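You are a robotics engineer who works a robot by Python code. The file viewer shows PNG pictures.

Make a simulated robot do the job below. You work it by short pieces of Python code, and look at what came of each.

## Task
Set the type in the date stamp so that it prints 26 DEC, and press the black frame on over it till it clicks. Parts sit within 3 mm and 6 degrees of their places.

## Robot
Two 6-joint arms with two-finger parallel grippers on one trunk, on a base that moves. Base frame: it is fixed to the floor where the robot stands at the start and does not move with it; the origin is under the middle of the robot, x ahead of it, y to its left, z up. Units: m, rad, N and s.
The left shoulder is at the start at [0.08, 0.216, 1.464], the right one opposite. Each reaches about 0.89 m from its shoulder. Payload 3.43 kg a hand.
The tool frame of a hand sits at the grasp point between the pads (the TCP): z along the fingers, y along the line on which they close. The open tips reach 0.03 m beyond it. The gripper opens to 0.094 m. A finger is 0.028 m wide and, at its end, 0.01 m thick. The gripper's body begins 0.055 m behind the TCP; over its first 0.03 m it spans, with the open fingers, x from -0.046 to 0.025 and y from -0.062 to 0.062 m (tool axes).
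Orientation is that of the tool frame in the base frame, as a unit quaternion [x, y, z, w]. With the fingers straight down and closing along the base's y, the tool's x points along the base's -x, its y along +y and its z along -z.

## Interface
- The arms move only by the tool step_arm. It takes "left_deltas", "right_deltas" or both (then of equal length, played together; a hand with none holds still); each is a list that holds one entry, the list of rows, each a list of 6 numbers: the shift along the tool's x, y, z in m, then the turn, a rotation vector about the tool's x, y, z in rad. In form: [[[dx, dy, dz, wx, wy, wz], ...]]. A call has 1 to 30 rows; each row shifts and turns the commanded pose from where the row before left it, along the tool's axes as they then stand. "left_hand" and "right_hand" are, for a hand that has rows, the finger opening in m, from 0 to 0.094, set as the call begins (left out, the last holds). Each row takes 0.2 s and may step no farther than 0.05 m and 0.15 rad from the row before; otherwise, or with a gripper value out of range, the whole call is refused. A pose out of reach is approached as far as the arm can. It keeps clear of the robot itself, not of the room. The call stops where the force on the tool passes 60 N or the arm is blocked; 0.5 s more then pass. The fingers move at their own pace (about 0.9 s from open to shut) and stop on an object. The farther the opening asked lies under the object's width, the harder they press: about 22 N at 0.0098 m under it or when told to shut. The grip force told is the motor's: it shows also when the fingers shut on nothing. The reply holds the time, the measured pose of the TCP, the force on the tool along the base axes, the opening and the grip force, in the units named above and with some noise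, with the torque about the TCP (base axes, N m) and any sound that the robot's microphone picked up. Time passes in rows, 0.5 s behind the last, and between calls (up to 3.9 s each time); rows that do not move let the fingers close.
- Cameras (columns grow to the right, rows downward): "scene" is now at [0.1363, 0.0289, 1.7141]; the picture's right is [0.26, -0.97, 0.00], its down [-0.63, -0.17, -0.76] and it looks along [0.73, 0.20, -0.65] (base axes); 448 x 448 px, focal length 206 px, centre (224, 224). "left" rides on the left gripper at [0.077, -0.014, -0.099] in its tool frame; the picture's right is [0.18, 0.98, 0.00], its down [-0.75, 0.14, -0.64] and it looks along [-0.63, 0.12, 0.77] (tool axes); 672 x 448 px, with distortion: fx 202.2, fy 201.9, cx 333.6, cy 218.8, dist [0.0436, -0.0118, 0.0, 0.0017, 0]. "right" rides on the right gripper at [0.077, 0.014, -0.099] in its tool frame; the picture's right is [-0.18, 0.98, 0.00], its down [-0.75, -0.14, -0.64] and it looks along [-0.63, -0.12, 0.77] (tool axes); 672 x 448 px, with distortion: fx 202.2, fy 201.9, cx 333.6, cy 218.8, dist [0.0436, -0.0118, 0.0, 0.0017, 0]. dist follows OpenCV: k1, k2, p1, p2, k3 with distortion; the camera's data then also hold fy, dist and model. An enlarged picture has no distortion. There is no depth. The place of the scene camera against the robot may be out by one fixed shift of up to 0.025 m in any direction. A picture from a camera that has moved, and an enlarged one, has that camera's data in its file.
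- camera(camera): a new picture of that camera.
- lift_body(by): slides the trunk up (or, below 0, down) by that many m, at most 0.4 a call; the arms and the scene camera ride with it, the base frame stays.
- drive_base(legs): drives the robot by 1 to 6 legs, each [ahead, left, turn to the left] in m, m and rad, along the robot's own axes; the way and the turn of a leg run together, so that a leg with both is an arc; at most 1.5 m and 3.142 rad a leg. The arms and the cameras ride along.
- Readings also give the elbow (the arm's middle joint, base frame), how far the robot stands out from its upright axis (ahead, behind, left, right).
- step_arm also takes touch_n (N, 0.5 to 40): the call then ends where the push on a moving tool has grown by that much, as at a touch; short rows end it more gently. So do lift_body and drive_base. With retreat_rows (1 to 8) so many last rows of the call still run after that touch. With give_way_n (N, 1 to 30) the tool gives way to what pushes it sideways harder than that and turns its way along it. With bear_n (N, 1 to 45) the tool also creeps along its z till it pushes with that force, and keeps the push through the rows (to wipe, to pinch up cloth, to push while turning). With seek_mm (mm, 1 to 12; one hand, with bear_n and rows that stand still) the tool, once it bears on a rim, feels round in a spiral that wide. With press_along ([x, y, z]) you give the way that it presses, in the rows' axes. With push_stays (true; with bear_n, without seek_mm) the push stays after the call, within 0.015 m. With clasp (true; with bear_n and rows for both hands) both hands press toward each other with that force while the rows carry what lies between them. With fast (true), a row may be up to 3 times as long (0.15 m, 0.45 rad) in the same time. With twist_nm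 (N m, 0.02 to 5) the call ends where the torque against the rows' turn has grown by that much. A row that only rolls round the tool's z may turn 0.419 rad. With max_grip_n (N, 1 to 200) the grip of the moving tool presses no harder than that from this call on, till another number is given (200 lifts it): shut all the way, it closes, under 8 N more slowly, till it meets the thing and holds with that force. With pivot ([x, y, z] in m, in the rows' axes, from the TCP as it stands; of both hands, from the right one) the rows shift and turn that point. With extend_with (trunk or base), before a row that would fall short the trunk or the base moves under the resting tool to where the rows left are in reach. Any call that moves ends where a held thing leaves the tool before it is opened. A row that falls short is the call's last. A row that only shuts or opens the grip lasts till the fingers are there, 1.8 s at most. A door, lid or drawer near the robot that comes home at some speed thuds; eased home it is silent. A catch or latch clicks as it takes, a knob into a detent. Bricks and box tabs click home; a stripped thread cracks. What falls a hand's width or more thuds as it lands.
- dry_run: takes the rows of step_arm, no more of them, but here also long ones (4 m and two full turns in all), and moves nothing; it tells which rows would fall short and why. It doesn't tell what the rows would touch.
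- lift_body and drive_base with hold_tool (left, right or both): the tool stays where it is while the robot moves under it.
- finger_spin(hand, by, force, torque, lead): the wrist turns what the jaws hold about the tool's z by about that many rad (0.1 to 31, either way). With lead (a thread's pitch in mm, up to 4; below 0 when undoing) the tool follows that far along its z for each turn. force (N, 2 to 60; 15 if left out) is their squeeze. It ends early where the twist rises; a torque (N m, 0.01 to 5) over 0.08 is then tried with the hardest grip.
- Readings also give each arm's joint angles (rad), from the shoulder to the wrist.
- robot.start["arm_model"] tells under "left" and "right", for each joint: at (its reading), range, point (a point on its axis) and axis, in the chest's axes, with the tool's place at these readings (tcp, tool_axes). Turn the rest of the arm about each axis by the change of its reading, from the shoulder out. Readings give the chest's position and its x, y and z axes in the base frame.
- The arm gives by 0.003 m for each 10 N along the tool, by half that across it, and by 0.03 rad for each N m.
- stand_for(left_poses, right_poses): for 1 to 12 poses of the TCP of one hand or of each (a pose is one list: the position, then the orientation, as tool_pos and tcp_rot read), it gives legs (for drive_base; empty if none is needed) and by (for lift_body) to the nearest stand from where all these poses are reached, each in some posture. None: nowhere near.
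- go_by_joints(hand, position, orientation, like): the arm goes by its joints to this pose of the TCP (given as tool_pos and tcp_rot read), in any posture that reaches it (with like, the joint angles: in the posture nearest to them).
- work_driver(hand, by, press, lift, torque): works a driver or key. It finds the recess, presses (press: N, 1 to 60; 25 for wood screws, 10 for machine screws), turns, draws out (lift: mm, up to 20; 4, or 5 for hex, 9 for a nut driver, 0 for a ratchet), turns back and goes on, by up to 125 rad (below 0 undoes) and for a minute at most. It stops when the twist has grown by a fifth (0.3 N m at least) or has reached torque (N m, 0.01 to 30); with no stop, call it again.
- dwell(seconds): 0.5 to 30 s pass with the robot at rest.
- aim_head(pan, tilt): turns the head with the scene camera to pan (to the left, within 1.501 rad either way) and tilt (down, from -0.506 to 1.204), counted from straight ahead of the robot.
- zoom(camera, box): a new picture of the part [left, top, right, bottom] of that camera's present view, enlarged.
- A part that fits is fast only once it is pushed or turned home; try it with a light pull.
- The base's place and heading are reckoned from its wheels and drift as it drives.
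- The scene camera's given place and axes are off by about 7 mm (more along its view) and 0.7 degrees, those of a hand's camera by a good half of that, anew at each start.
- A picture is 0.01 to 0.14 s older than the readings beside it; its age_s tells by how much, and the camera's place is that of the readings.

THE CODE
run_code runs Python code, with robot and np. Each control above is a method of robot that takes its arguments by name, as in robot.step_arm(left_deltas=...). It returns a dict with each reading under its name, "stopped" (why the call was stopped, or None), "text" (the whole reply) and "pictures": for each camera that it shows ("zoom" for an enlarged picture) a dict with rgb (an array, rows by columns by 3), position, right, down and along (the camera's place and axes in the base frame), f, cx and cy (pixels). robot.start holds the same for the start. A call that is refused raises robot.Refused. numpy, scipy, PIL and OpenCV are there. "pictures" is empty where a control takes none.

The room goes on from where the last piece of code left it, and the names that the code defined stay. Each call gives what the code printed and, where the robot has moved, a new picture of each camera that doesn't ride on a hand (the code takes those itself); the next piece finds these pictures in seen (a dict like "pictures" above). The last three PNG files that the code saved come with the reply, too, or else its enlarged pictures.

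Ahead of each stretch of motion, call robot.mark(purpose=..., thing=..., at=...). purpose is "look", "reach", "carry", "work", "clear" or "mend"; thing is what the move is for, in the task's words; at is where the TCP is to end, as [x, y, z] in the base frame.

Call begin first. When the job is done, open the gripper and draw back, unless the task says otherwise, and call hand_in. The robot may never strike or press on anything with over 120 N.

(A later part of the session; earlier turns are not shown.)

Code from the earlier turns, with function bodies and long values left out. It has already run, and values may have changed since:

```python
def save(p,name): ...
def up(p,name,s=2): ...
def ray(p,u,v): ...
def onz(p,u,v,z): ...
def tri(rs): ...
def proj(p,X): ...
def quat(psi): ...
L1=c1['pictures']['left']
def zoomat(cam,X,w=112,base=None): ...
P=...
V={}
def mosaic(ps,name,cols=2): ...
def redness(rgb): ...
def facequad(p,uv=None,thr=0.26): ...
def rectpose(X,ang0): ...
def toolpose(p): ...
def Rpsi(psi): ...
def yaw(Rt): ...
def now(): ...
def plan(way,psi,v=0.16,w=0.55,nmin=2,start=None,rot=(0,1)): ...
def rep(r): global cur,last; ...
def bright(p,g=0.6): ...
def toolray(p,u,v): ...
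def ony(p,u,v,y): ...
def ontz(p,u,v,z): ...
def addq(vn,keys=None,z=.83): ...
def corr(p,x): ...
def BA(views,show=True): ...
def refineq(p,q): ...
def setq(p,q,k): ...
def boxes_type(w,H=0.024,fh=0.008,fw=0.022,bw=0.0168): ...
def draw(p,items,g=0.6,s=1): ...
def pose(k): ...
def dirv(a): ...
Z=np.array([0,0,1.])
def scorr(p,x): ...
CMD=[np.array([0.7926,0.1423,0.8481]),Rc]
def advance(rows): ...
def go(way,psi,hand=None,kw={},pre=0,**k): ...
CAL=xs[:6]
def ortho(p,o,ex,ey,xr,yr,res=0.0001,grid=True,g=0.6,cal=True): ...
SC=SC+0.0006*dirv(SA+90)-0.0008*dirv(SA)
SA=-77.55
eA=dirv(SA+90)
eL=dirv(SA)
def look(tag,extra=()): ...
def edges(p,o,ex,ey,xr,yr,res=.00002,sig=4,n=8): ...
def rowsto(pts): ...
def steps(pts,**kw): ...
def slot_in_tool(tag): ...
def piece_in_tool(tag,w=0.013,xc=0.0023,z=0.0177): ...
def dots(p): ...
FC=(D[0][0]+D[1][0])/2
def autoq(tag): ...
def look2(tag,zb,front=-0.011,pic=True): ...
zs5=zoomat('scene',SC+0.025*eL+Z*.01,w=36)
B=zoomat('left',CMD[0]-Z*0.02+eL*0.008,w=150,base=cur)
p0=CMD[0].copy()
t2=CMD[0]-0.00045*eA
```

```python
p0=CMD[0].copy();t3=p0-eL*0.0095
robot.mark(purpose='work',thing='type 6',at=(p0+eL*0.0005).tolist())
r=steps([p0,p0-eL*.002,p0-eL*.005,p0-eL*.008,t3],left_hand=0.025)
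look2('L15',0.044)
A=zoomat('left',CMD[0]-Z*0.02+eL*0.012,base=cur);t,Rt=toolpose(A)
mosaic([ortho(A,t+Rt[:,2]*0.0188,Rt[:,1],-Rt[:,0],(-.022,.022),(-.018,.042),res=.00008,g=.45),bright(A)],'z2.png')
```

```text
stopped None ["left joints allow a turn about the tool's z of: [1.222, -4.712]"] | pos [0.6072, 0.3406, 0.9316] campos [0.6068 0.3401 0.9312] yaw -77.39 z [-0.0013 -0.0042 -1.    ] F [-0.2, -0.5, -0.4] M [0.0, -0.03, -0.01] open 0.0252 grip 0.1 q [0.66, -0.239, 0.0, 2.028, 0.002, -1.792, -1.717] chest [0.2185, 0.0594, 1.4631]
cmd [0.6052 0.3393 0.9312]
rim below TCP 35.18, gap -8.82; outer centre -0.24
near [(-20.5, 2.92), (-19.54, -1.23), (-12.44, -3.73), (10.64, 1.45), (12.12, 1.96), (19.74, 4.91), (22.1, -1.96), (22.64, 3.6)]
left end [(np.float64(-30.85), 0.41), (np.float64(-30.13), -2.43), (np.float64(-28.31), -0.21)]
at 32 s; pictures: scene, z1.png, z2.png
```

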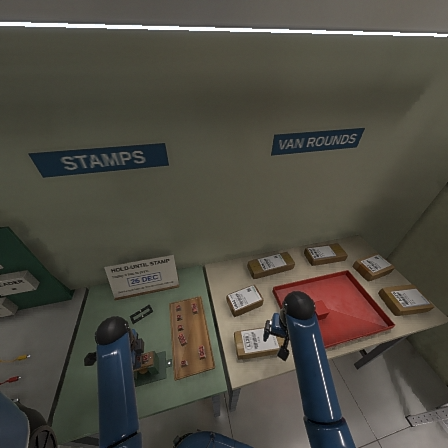

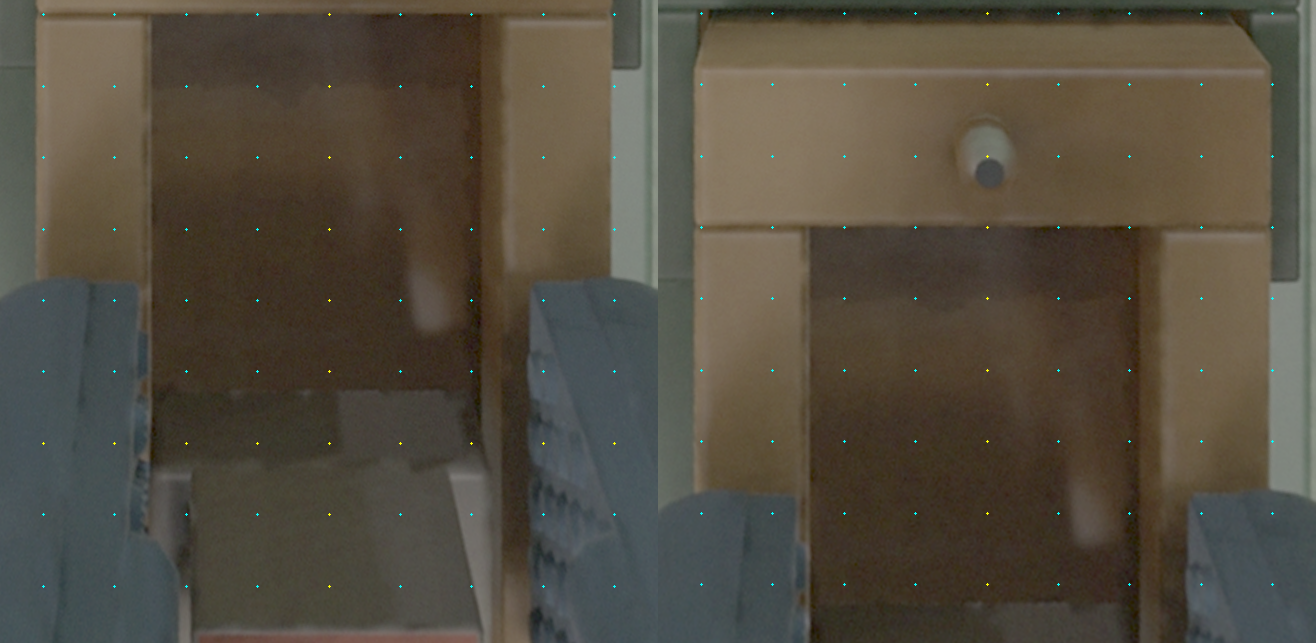

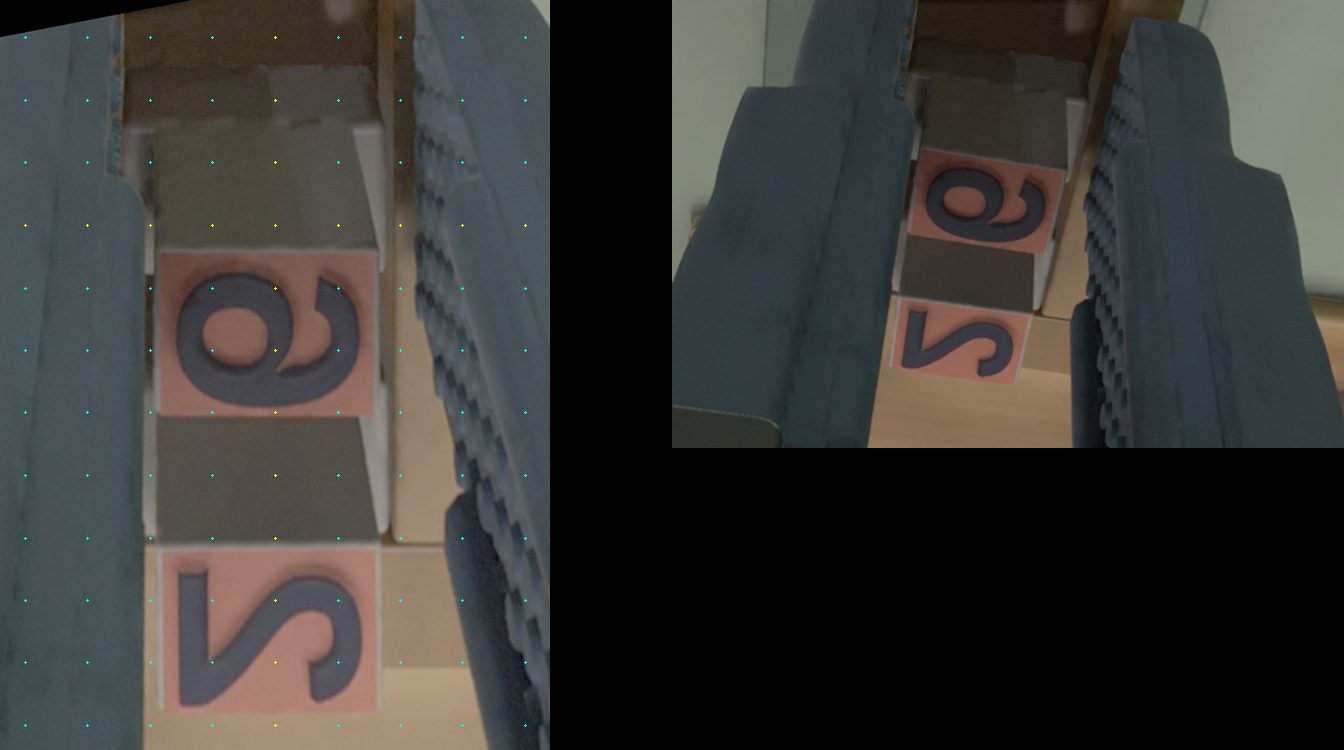

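```python
r=rep(robot.step_arm(left_deltas=[[[0.]*6]],left_hand=0.013))
p0=CMD[0]+Z*0.0003
r=steps([p0+eL*s for s in (.0007,.0025,.0045,.0065,.008,.009,.0097,.0104,.011,.0116,.0122)],touch_n=2.5)
look2('L16',0.044,pic=False)
A=zoomat('left',CMD[0]-Z*0.02+eL*0.012,base=cur);t,Rt=toolpose(A)
zs6=zoomat('scene',SC+0.025*eL+Z*.01,w=36)
mosaic([ortho(A,t+Rt[:,2]*0.0188,Rt[:,1],-Rt[:,0],(-.022,.022),(-.018,.042),res=.00008,g=.45),bright(zs6)],'z2.png')
```

```text
stopped None ["left joints allow a turn about the tool's z of: [1.222, -4.712]"] | pos [0.6066, 0.3399, 0.9331] campos [0.6062 0.3408 0.9314] yaw -77.38 z [-0.0002 -0.0027 -1.    ] F [-0.8, -0.2, 0.2] M [-0.05, 0.0, 0.01] open 0.0171 grip 10.2 q [0.66, -0.237, 0.0, 2.03, 0.002, -1.794, -1.717] chest [0.2184, 0.0594, 1.4631]
stopped stopped in row 7 (left hand): the force on the tool changed by as much as was asked; the commanded pose now lies on the row's line, as far along as the tool got ["left joints allow a turn about the tool's z of: [1.222, -4.712]", "stopped in row 7 (left hand): the force on the tool changed by as much as was asked; the commanded pose now lies on the row's line, as far along as the tool got"] | pos [0.6085, 0.3321, 0.9316] campos [0.6074 0.3315 0.9308] yaw -77.48 z [-0.0015 -0.0031 -1.    ] F [0.3, -0.6, 0.6] M [0.01, 0.03, 0.01] open 0.0171 grip 9.1 q [0.632, -0.243, 0.0, 2.035, 0.002, -1.794, -1.688] chest [0.2184, 0.0592, 1.463]
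cmd [0.6069 0.3316 0.9315]
rim below TCP 35.88, gap -8.12; outer centre 0.37
near [(-19.92, 3.76), (-12.44, -1.37), (-12.14, 2.37), (-11.86, -4.56), (11.2, 1.95), (12.8, 0.91), (20.34, 4.87), (22.66, -1.95)]
left end [(np.float64(-38.2), -1.58), (np.float64(-37.82), -4.82), (np.float64(-37.52), 0.69)]
at 35 s; pictures: scene, z2.png
```

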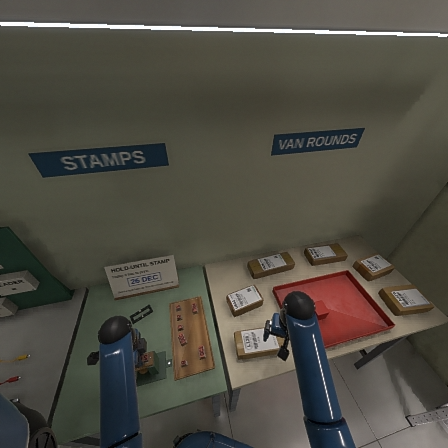

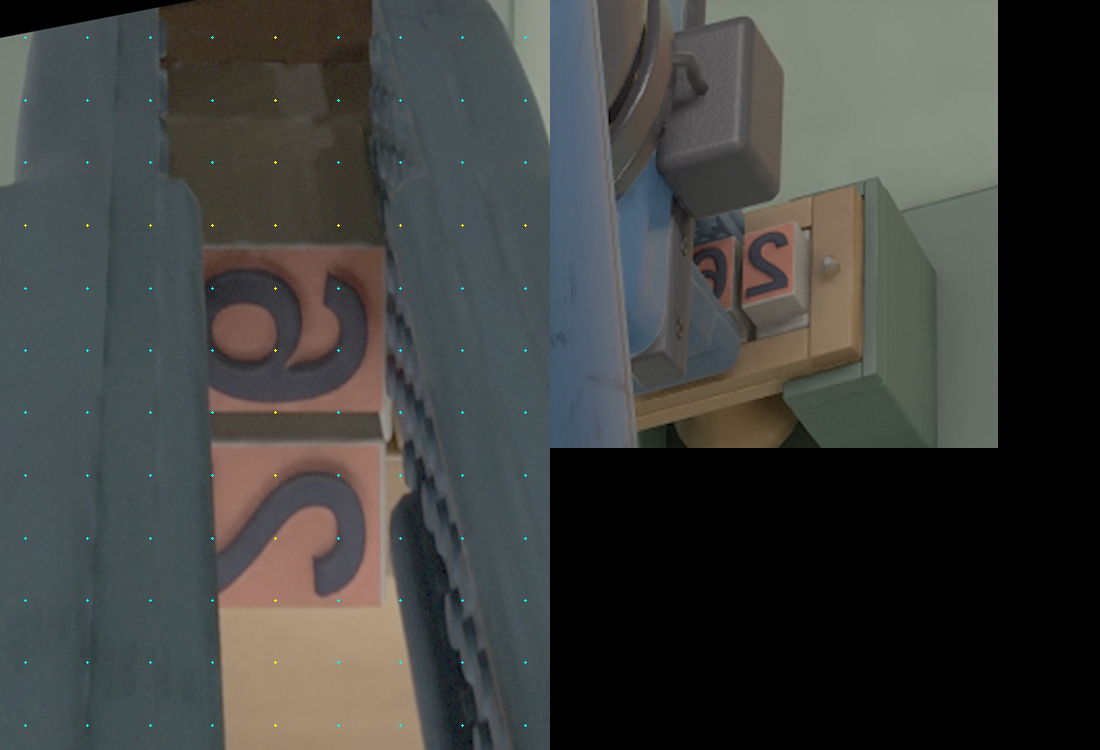

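```python
p0=CMD[0]+eA*0.0005
r=steps([p0+eL*s for s in (.0004,.001,.0016,.0022,.0027,.0032)],touch_n=4)
look2('L17',0.044,pic=False)
A=zoomat('left',CMD[0]-Z*0.02+eL*0.012,base=cur);t,Rt=toolpose(A)
zs6=zoomat('scene',SC+0.025*eL+Z*.01,w=36)
mosaic([ortho(A,t+Rt[:,2]*0.0192,Rt[:,1],-Rt[:,0],(-.022,.022),(-.018,.042),res=.00008,g=.45),bright(zs6)],'z2.png')
```

```text
stopped None ["left joints allow a turn about the tool's z of: [1.222, -4.538]"] | pos [0.6092, 0.3295, 0.932] campos [0.6089 0.3296 0.932 ] yaw -77.45 z [-0.0025 -0.001  -1.    ] F [-1.6, 2.0, 0.8] M [0.08, 0.06, 0.01] open 0.0171 grip 9.5 q [0.618, -0.243, 0.0, 2.035, -0.002, -1.794, -1.676] chest [0.2182, 0.0595, 1.4631]
cmd [0.6081 0.3286 0.9315]
rim below TCP 35.88, gap -8.12; outer centre 0.38
near [(-19.88, 3.37), (-12.42, -1.21), (-12.12, 1.53), (-11.84, -3.72), (11.24, 1.97), (12.9, 0.9), (20.38, 4.29), (22.68, -1.94)]
left end [(np.float64(-40.63), 0.61), (np.float64(-40.19), -1.76), (np.float64(-39.85), -4.44)]
at 36 s; pictures: scene, z2.png
```

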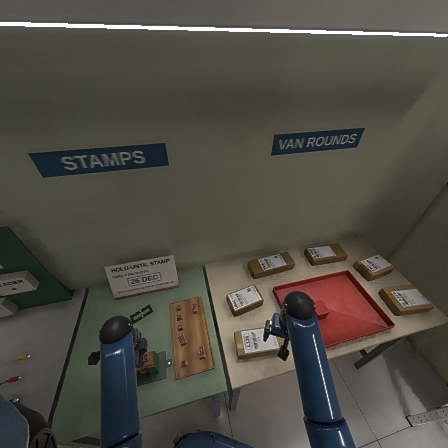

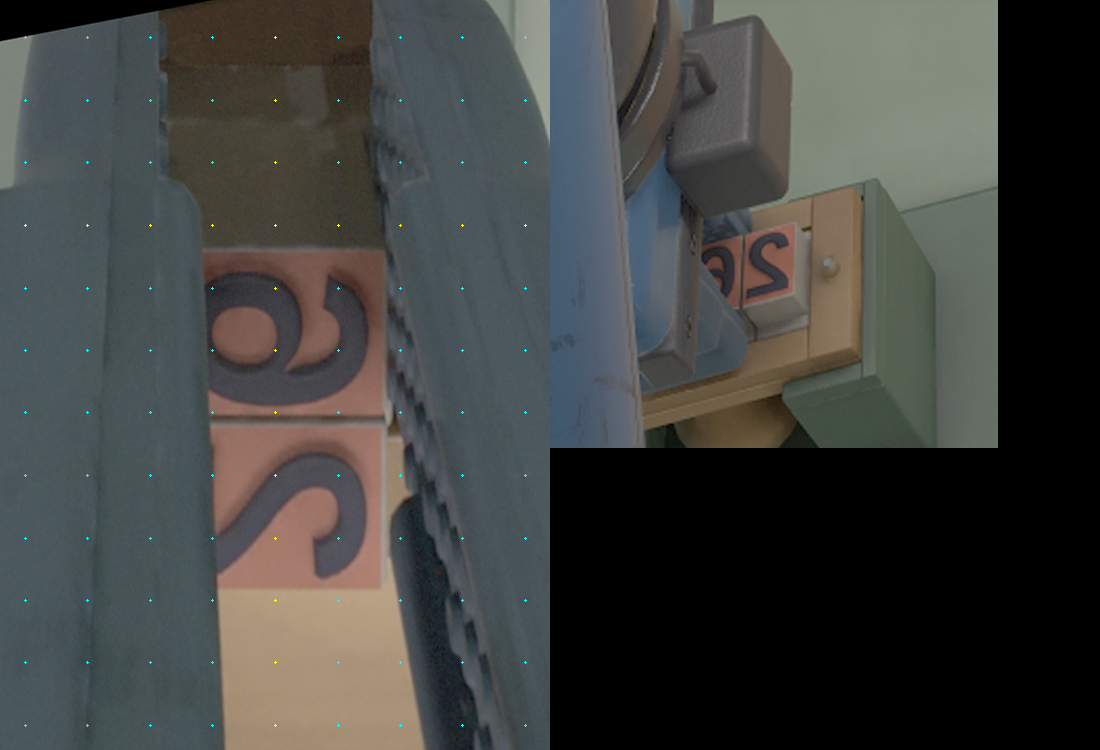

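```python
PL6=CMD[0].copy()
c=np.array([0.7030,0.2096,0.83]);a=30.65-180;g=c+Z*0.0177
robot.mark(purpose='clear',thing='type 6',at=(PL6+Z*0.03).tolist())
r=steps([PL6-eL*0.0003],left_hand=0.034)
O6=zoomat('left',CMD[0]-Z*0.02+eL*0.012,base=cur);look2('L18',0.044,pic=False)
assert r['left_opening']>0.028
robot.mark(purpose='reach',thing='type DEC',at=g.tolist())
way=[PL6+Z*0.03,PL6+[0.03,-0.035,0.045],g+Z*0.10,g+Z*0.022]
print(robot.dry_run(left_deltas=[plan(way,a,start=CMD,rot=(0.17,0.95),w=0.68)])['text'])
r=go(way,a,rot=(0.17,0.95),w=0.68)
V['L19']={'DEC':zoomat('left',P['DEC'],w=125,base=cur),'3':zoomat('left',P['3'],w=140,base=cur)};autoq('L19')
zs7=zoomat('scene',SC,w=45);t,Rt=toolpose(O6)
mosaic([bright(O6),bright(V['L19']['DEC']),ortho(O6,t+Rt[:,2]*0.0192,Rt[:,1],-Rt[:,0],(-.022,.022),(-.005,.035),res=.00008,g=.45),zs7],'z1.png')
```

```text
stopped None ["left joints allow a turn about the tool's z of: [1.222, -4.538]"] | pos [0.6095, 0.3293, 0.9317] campos [0.6092 0.3294 0.9316] yaw -77.49 z [-0.0028 -0.001  -1.    ] F [-0.7, -0.2, 0.7] M [-0.03, -0.01, -0.01] open 0.0344 grip 0.1 q [0.618, -0.243, 0.0, 2.033, -0.002, -1.794, -1.677] chest [0.2185, 0.0594, 1.463]
cmd [0.608  0.3288 0.9315]
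rim below TCP 35.68, gap -8.32; outer centre -0.12
near [(-20.18, -1.19), (-12.96, -1.23), (-12.28, -2.54), (10.8, 2.23), (12.28, 1.97), (19.9, 4.39), (22.46, -1.96), (22.9, 1.39)]
left end [(np.float64(-41.02), 0.55), (np.float64(-40.62), -1.49), (np.float64(-40.28), -3.78)]
every row is in reach
stopped None ["left joints allow a turn about the tool's z of: [0.349, -5.411]"] | pos [0.7046, 0.2099, 0.8682] campos [0.7032 0.2113 0.87  ] yaw -149.55 z [-0.0016  0.0053 -1.    ] F [0.9, 0.5, 0.2] M [0.01, 0.0, 0.02] open 0.0344 grip 0.1 q [0.195, -0.017, 0.0, 1.621, -0.003, -1.606, -2.512] chest [0.2185, 0.0594, 1.4631]
cmd [0.703  0.2096 0.8697]
DEC (-9, 2) [0.7016 0.2098 0.83  ] [30.6709 30.6286  0.0392  0.0171] rel [-0.0016 -0.0014 -0.04  ] tool [-0.0021  0.0006  0.04  ]
3 (-9, 1) [0.7469 0.2244 0.83  ] [13.4127 13.4646  0.0131  0.0171] rel [ 0.0437  0.0131 -0.04  ] tool [0.0443 0.0111 0.04  ]
at 40 s; pictures: scene, z1.png
```

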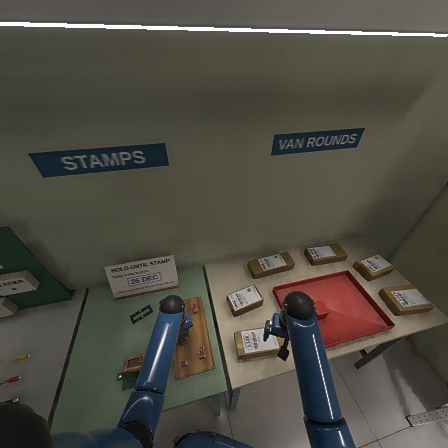

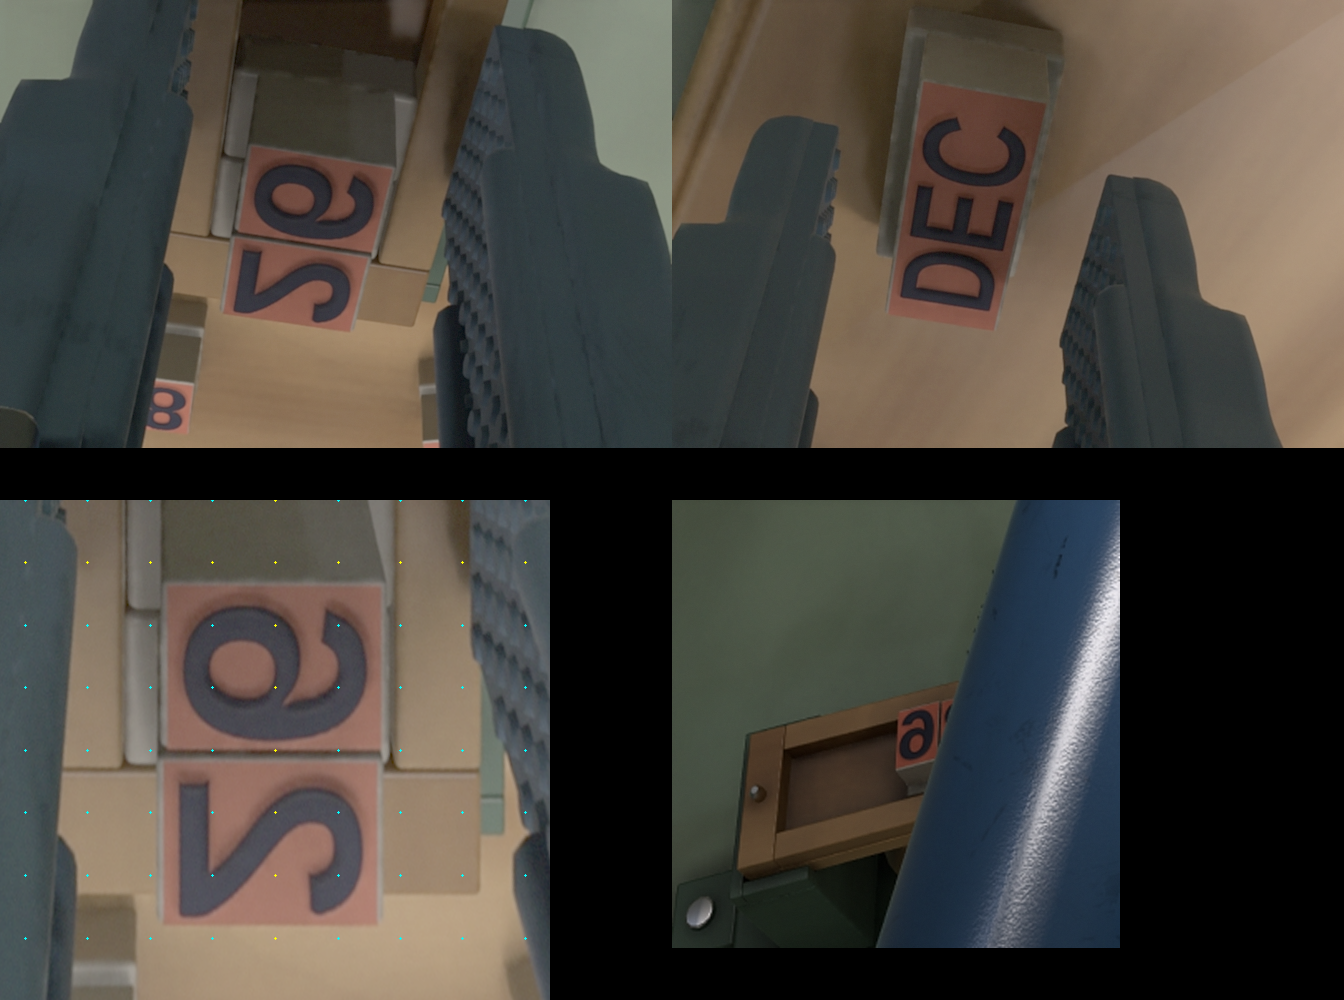

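```python
g=np.array([0.7026,0.2090,0.8477])
r=go([g+Z*0.011,g],a,v=0.05)
V['L20']={'DEC':zoomat('left',P['DEC'],w=150,base=cur)};autoq('L20')
t,Rt=toolpose(cur);off=Rt.T@V['L20']['DEC']['rel']
if abs(off[1])<0.0017:
    r=rep(robot.step_arm(left_deltas=[[[0.]*6]],left_hand=0.006))
    V['L21']={'A':zoomat('left',P['DEC']+dirv(30)*.01,w=150,base=cur)};piece_in_tool('L21',w=.039,xc=off[0],z=off[2])
    A=V['L21']['A'];t,Rt=toolpose(A)
    mosaic([bright(A),ortho(A,t+Rt[:,2]*off[2],Rt[:,1],-Rt[:,0],(-.022,.022),(-.035,.025),res=.00008,g=.45)],'z1.png')
```

```text
stopped None ["left joints allow a turn about the tool's z of: [0.349, -5.411]"] | pos [0.7036, 0.2094, 0.8478] campos [0.7035 0.2094 0.846 ] yaw -149.43 z [-0.0005  0.0037 -1.    ] F [-0.1, 0.8, 0.1] M [0.0, -0.02, -0.03] open 0.0344 grip 0.0 q [0.192, -0.014, 0.0, 1.546, -0.003, -1.536, -2.506] chest [0.2186, 0.0593, 1.4631]
cmd [0.7026 0.209  0.8477]
DEC (3, -7) [0.7041 0.2095 0.83  ] [30.6762 30.5896  0.0386  0.0168] rel [ 0.0006  0.0001 -0.0161] tool [0.0006 0.0003 0.0161]
stopped None ["left joints allow a turn about the tool's z of: [0.349, -5.411]"] | pos [0.7037, 0.2094, 0.8481] campos [0.703  0.2093 0.8482] yaw -149.47 z [-0.0019  0.0027 -1.    ] F [0.7, 0.1, 0.3] M [0.01, 0.01, 0.01] open 0.0168 grip 21.9 q [0.192, -0.014, 0.0, 1.548, -0.003, -1.538, -2.506] chest [0.2185, 0.0594, 1.4631]
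top x [(np.float64(-20.51), 0.58), (np.float64(-19.93), -2.91)] bottom x [(np.float64(-22.91), -0.37), (np.float64(-20.37), 1.53)]
at 42 s; pictures: scene, z1.png
```

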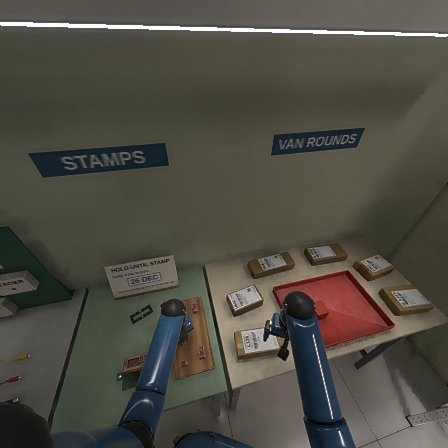

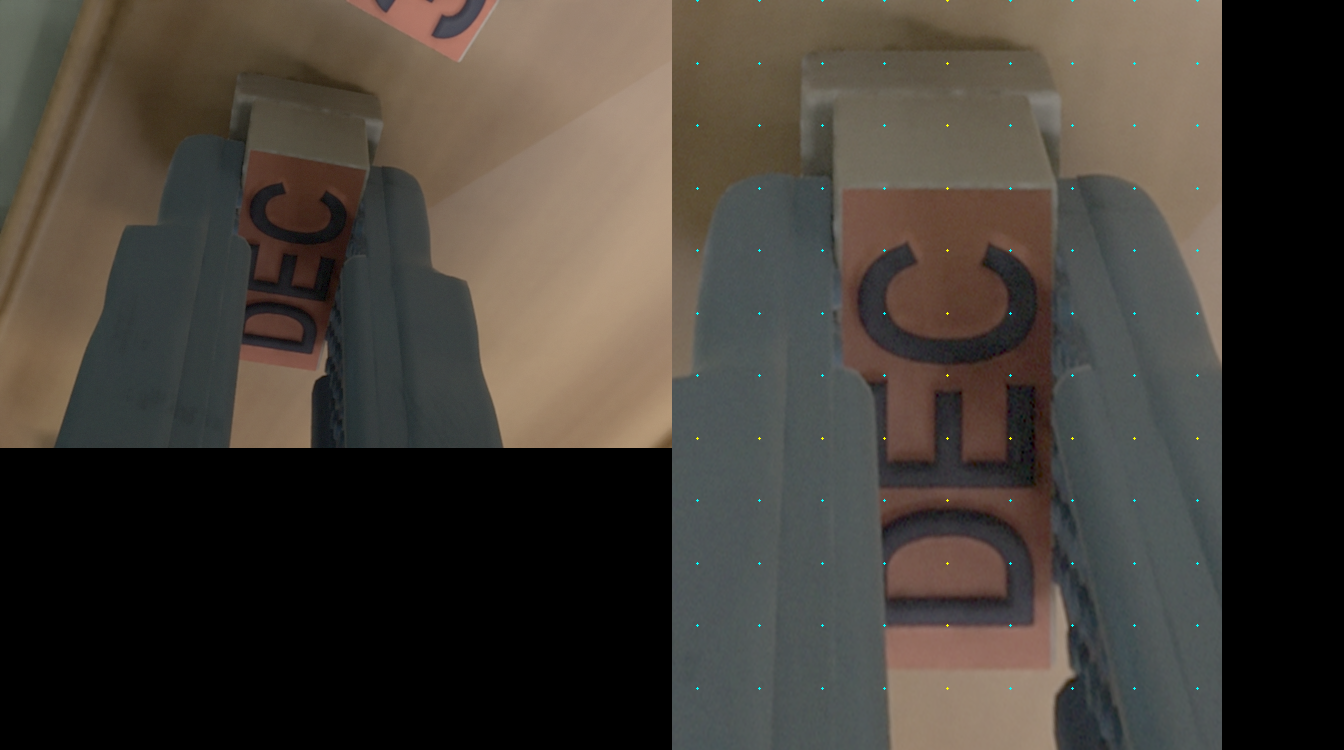

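```python
h=np.array([0.6052,0.3393,0.960])-0.0104*eL-0.0002*eA
p0=CMD[0].copy()
robot.mark(purpose='carry',thing='type DEC',at=[float(h[0]),float(h[1]),0.9296])
r=go([p0+Z*0.05,p0+[-0.02,0.03,0.125],h+[0.01,-0.005,0.022],h],SA,rot=(0.17,0.92),w=0.68)
look2('L22',0.043,front=-0.012);piece_in_tool('L22',w=.039,xc=-0.0003,z=0.0175)
```

```text
stopped None ["left joints allow a turn about the tool's z of: [1.222, -4.712]"] | pos [0.6048, 0.3499, 0.9594] campos [0.6044 0.3502 0.9587] yaw -77.41 z [ 0.0009 -0.0006 -1.    ] F [1.3, 0.1, -0.5] M [0.0, 0.0, 0.0] open 0.0168 grip 22.1 q [0.698, -0.223, 0.0, 2.107, 0.002, -1.881, -1.754] chest [0.2184, 0.0594, 1.4631]
cmd [0.6028 0.3494 0.96  ]
rim below TCP 64.01, gap 21.01; outer centre -0.23
near [(-20.5, 3.61), (-13.04, -1.8), (-12.44, -4.09), (10.88, 1.2), (12.46, 1.39), (19.4, -1.17), (22.06, -2.52), (22.4, 4.54)]
left end [(np.float64(-20.09), 0.46), (np.float64(-19.23), -3.06), (np.float64(-18.87), 0.37)]
top x [(-19.7, -0.38), (-19.16, -4.01)] bottom x [(-19.74, 4.56), (-19.38, -0.17)]
at 46 s; pictures: scene, z1.png
```

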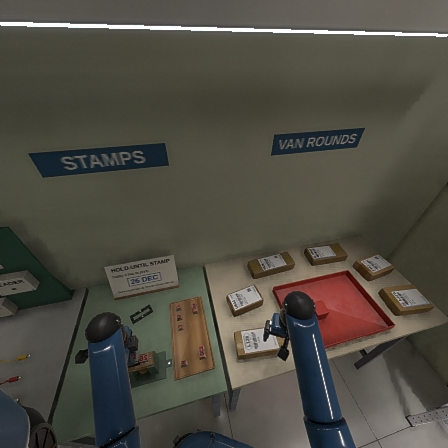

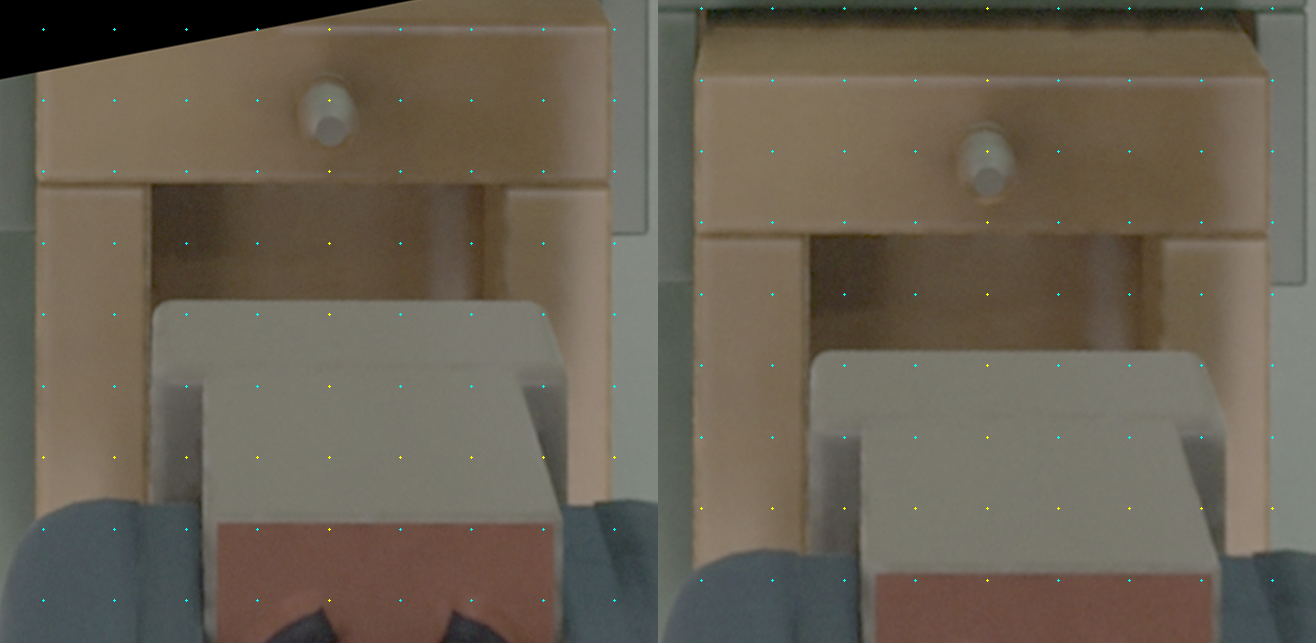

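```python
p0=CMD[0].copy();t2=p0+eL*0.0007-eA*0.0003-Z*0.0192
r=steps([p0+(t2-p0)*s for s in (.1,.3,.5,.7,.9,1)],touch_n=3.5)
look2('L23',0.043,front=-0.020)
def railedges(tag,d,zb,ys):
    A=V[tag]['A'];t,Rt=toolpose(A);ex=Rt[:,1]-Z*Rt[2,1];ey=-(Rt[:,0]-Z*Rt[2,0]);b=t+Rt[:,2]*zb;o=np.r_[b[:2],t[2]-d]
    for y in ys: print(y,edges(A,o,ex,ey,(-.022,.022),(y-.001,y+.001),n=8))
```

```text
stopped None ["left joints allow a turn about the tool's z of: [1.222, -4.712]"] | pos [0.6029, 0.3484, 0.9419] campos [0.6016 0.3487 0.9413] yaw -77.50 z [ 0.0009 -0.0024 -1.    ] F [-0.1, 0.3, 0.2] M [0.02, 0.04, 0.03] open 0.0168 grip 21.9 q [0.698, -0.239, 0.0, 2.059, 0.002, -1.82, -1.756] chest [0.2184, 0.0594, 1.4631]
cmd [0.6026 0.3487 0.9408]
rim below TCP 46.11, gap 3.11; outer centre 1.74
near [(-21.68, 1.14), (-18.5, 4.74), (-0.16, 0.85), (0.2, 0.85), (0.52, 0.88), (3.46, -1.09), (21.4, -1.11), (21.76, 1.38)]
left end [(np.float64(-19.44), -3.03), (np.float64(-19.1), 0.56), (np.float64(-18.5), 5.1)]
at 47 s; pictures: scene, z1.png
```

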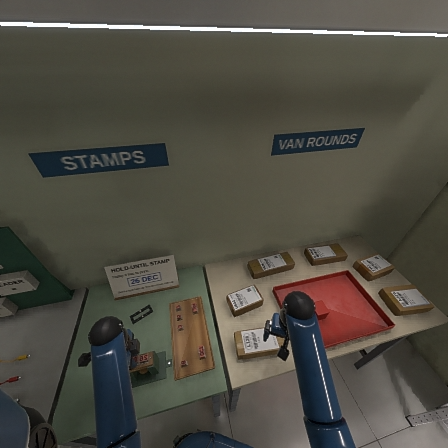

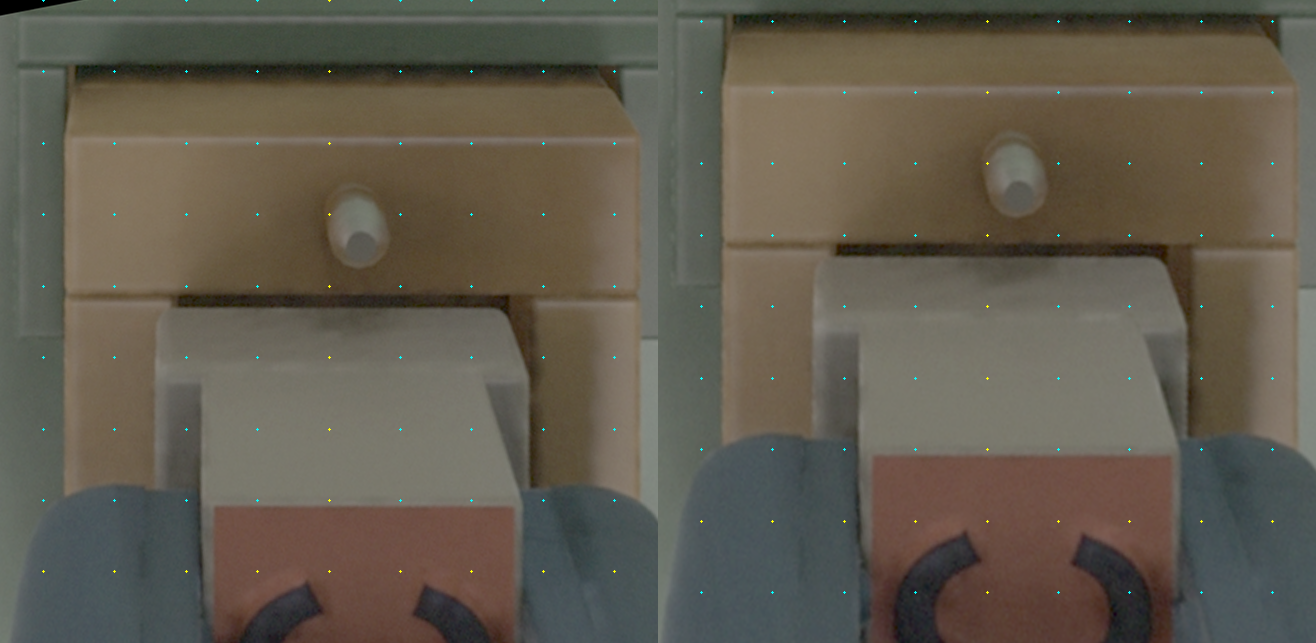

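```python
p0=CMD[0].copy();t2=p0+eL*0.0009+eA*0.0012-Z*0.0013
r=steps([(p0+t2)/2,t2])
look2('L24',0.043,front=-0.020);railedges('L24',0.0448,0.043,[-.028,-.016,-.009])
```

```text
stopped None ["left joints allow a turn about the tool's z of: [1.222, -4.712]"] | pos [0.605, 0.3488, 0.9401] campos [0.6042 0.3485 0.9384] yaw -77.52 z [ 0.0012 -0.0012 -1.    ] F [-0.2, 0.4, 0.2] M [0.02, -0.01, 0.01] open 0.0168 grip 21.7 q [0.696, -0.236, 0.0, 2.054, 0.002, -1.817, -1.754] chest [0.2187, 0.0595, 1.463]
cmd [0.604  0.348  0.9395]
rim below TCP 44.00, gap 1.00; outer centre 0.48
near [(-22.82, 1.04), (-19.78, 4.49), (-1.48, 1.21), (-0.54, 1.01), (2.46, -1.39), (20.48, 1.61), (22.5, -2.12), (22.8, 5.41)]
left end [(np.float64(-19.82), -3.12), (np.float64(-19.38), 4.47), (np.float64(-18.7), 0.32)]
-0.028 [(-21.0, -0.34), (-19.82, 4.18), (-19.34, 0.66), (-18.98, -0.6), (-10.04, -0.27), (1.0, -0.26), (20.32, -0.41), (20.64, 1.69)]
-0.016 [(-19.84, 2.77), (-18.9, -0.76), (-12.44, -1.69), (-12.14, 4.39), (-11.8, -0.65), (12.94, -2.28), (19.08, 0.69), (20.64, 2.56)]
-0.009 [(-19.84, 2.91), (-12.18, 3.25), (-11.36, -1.21), (-8.98, 5.54), (12.1, -2.33), (13.36, 1.13), (13.74, -3.02), (20.66, 2.84)]
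at 48 s; pictures: scene, z1.png
```

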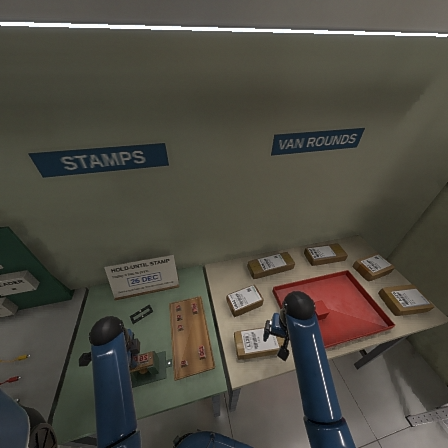

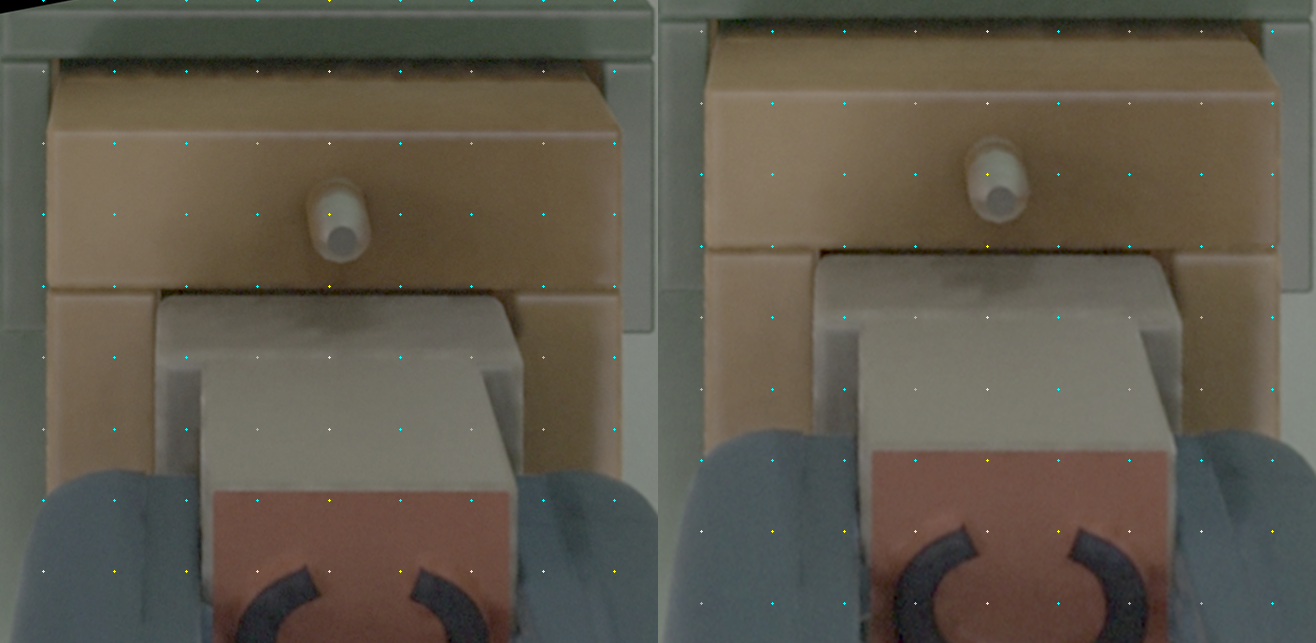

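```python
p0=CMD[0].copy();t2=p0+eL*0.0008+eA*0.00045
r=steps([t2-Z*.0002,t2-Z*.0007]+[t2-Z*z for z in np.linspace(.0018,.0135,8)],touch_n=4.0)
look2('L25',0.043,front=-0.020);piece_in_tool('L25',w=.039,xc=-0.0003,z=0.0175)
```

```text
stopped stopped in row 9 (left hand): the force on the tool changed by as much as was asked; the commanded pose now lies on the row's line, as far along as the tool got ["left joints allow a turn about the tool's z of: [1.222, -4.712]", "stopped in row 9 (left hand): the force on the tool changed by as much as was asked; the commanded pose now lies on the row's line, as far along as the tool got"] | pos [0.6048, 0.3473, 0.9303] campos [0.6049 0.3498 0.9308] yaw -77.46 z [ 0.0005  0.0003 -1.    ] F [0.4, 0.1, 0.6] M [0.02, 0.01, 0.01] open 0.0168 grip 22.1 q [0.693, -0.237, 0.0, 2.026, 0.0, -1.789, -1.751] chest [0.2185, 0.0594, 1.463]
cmd [0.6046 0.3474 0.9305]
rim below TCP 34.98, gap -8.02; outer centre -0.16
near [(-20.38, 5.31), (-2.04, 1.22), (1.52, -1.44), (19.84, 1.65), (21.58, -1.87), (21.88, 3.87), (22.2, -1.4), (22.56, 3.71)]
left end [(np.float64(-20.47), -3.23), (np.float64(-20.11), 1.07), (np.float64(-19.41), 1.55)]
top x [(-19.46, 0.52), (-19.14, -3.56)] bottom x [(-21.34, -0.82), (-18.88, -1.12)]
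at 50 s; pictures: scene, z1.png
```

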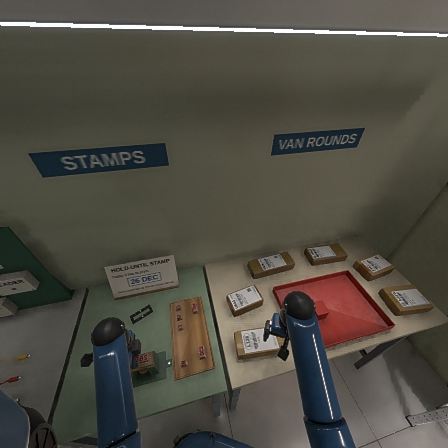

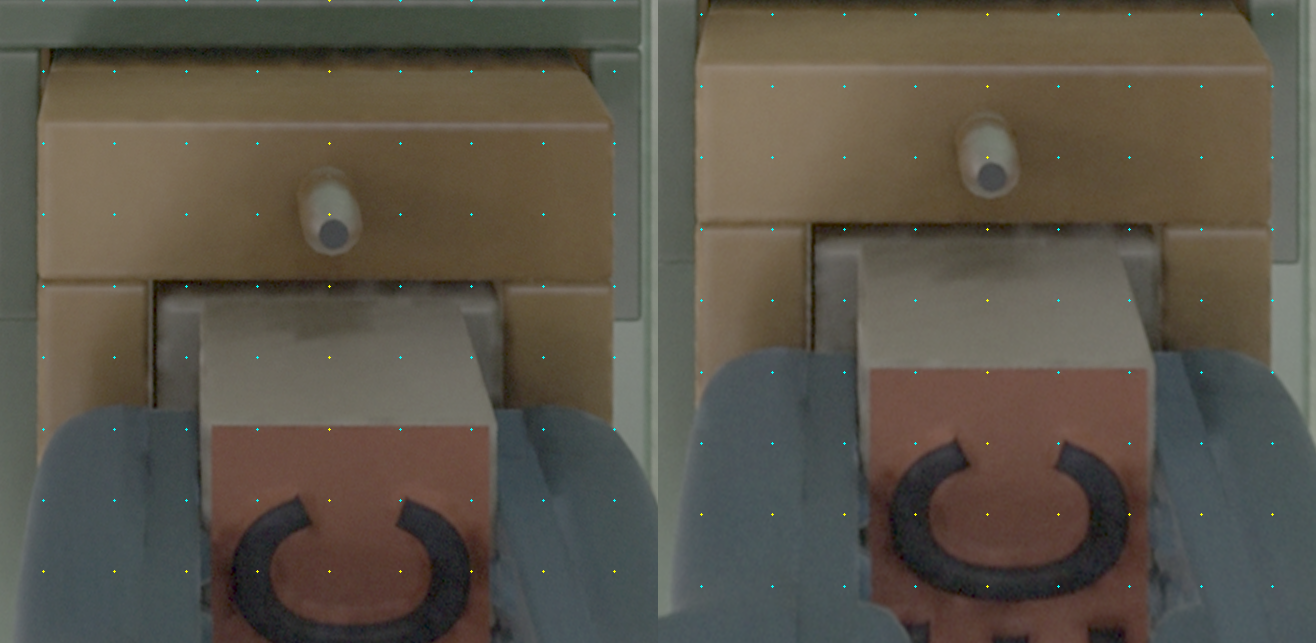

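```python
PLD=CMD[0].copy()
robot.mark(purpose='clear',thing='type DEC',at=(PLD+Z*0.03).tolist())
r=steps([PLD],left_hand=0.056)
OD=zoomat('left',CMD[0]-Z*0.02+eL*0.004,w=160,base=cur);t,Rt=toolpose(OD)
im=ortho(OD,t+Rt[:,2]*0.0175,-Rt[:,0],-Rt[:,1],(-.03,.055),(-.02,.02),res=.000125,g=.5,grid=False)
mosaic([bright(OD),np.vstack([im,im[:,::-1]])],'z1.png')
for uv in ((583/2,424/2),(928/2,328/2)): print('sign base',(onz(corr(L1,CAL),*uv,.802)-FC)@eA)
FA=-53.5;g=FC-0.0002*dirv(FA+90);g[2]=0.8333
way=[PLD+Z*0.03,PLD+[0.045,0.012,0.042],g+Z*0.10,g+Z*0.022]
print(g,robot.dry_run(left_deltas=[plan(way+[g],FA,start=CMD)])['text'])
```

```text
stopped None ["left joints allow a turn about the tool's z of: [1.222, -4.712]"] | pos [0.6049, 0.3473, 0.93] campos [0.605  0.3498 0.9305] yaw -77.46 z [ 0.0005  0.0003 -1.    ] F [-0.3, -0.2, 0.5] M [0.02, -0.04, 0.05] open 0.0559 grip 0.1 q [0.693, -0.237, 0.0, 2.025, 0.0, -1.787, -1.751] chest [0.2185, 0.0594, 1.463]
cmd [0.6046 0.3474 0.9305]
sign base 0.10128603417128763
sign base 0.09961012438920484
[0.8158 0.4055 0.8333] every row is in reach
at 51 s; pictures: scene, z1.png
```

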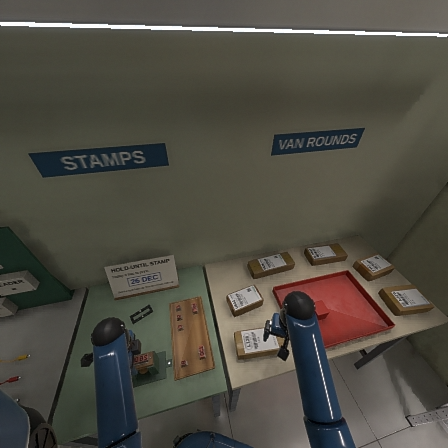

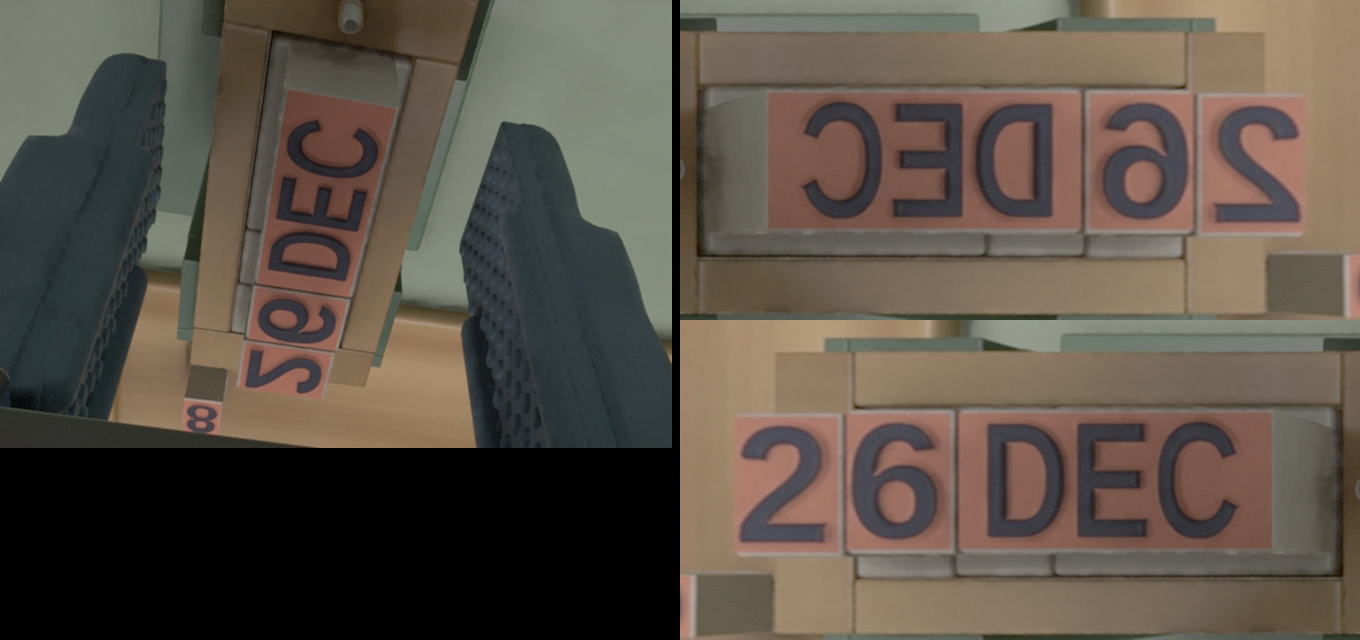

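```python
robot.mark(purpose='reach',thing='black frame',at=g.tolist())
way[-1]=g+Z*0.016
r=go(way,FA,rot=(0.2,0.9))
def frame_rel(tag):
    p=zoomat('left',FC-dirv(FA)*.008,w=260,base=cur);V[tag]={'frame':p};t,Rt=toolpose(p)
    dd=sorted(dots(p));print(dd)
    o=np.r_[t[:2]+Rt[:2,2]*0.025,FC[2]];ex=Rt[:,1]-Z*Rt[2,1];ey=-(Rt[:,0]-Z*Rt[2,0])
    mosaic([bright(p),ortho(p,o,ex,ey,(-.032,.032),(-.05,.05),g=.45)],'z1.png')
frame_rel('L26')
```

```text
stopped None ["left joints allow a turn about the tool's z of: [1.745, -4.189]"] | pos [0.8166, 0.4045, 0.8498] campos [0.8167 0.4053 0.8489] yaw -53.78 z [-0.004  -0.0023 -1.    ] F [-0.4, 0.4, 0.3] M [0.03, 0.0, 0.0] open 0.0559 grip 0.0 q [0.63, 0.424, 0.0, 0.962, 0.0, -1.389, -1.276] chest [0.2184, 0.0594, 1.4631]
cmd [0.8158 0.4055 0.8493]
[(np.float64(13.339080459770114), np.float64(398.9367816091954), 174), (np.float64(368.68410041841), np.float64(252.39539748953976), 239), (np.float64(639.1277777777777), np.float64(413.4111111111111), 180)]
at 54 s; pictures: scene, z1.png
```

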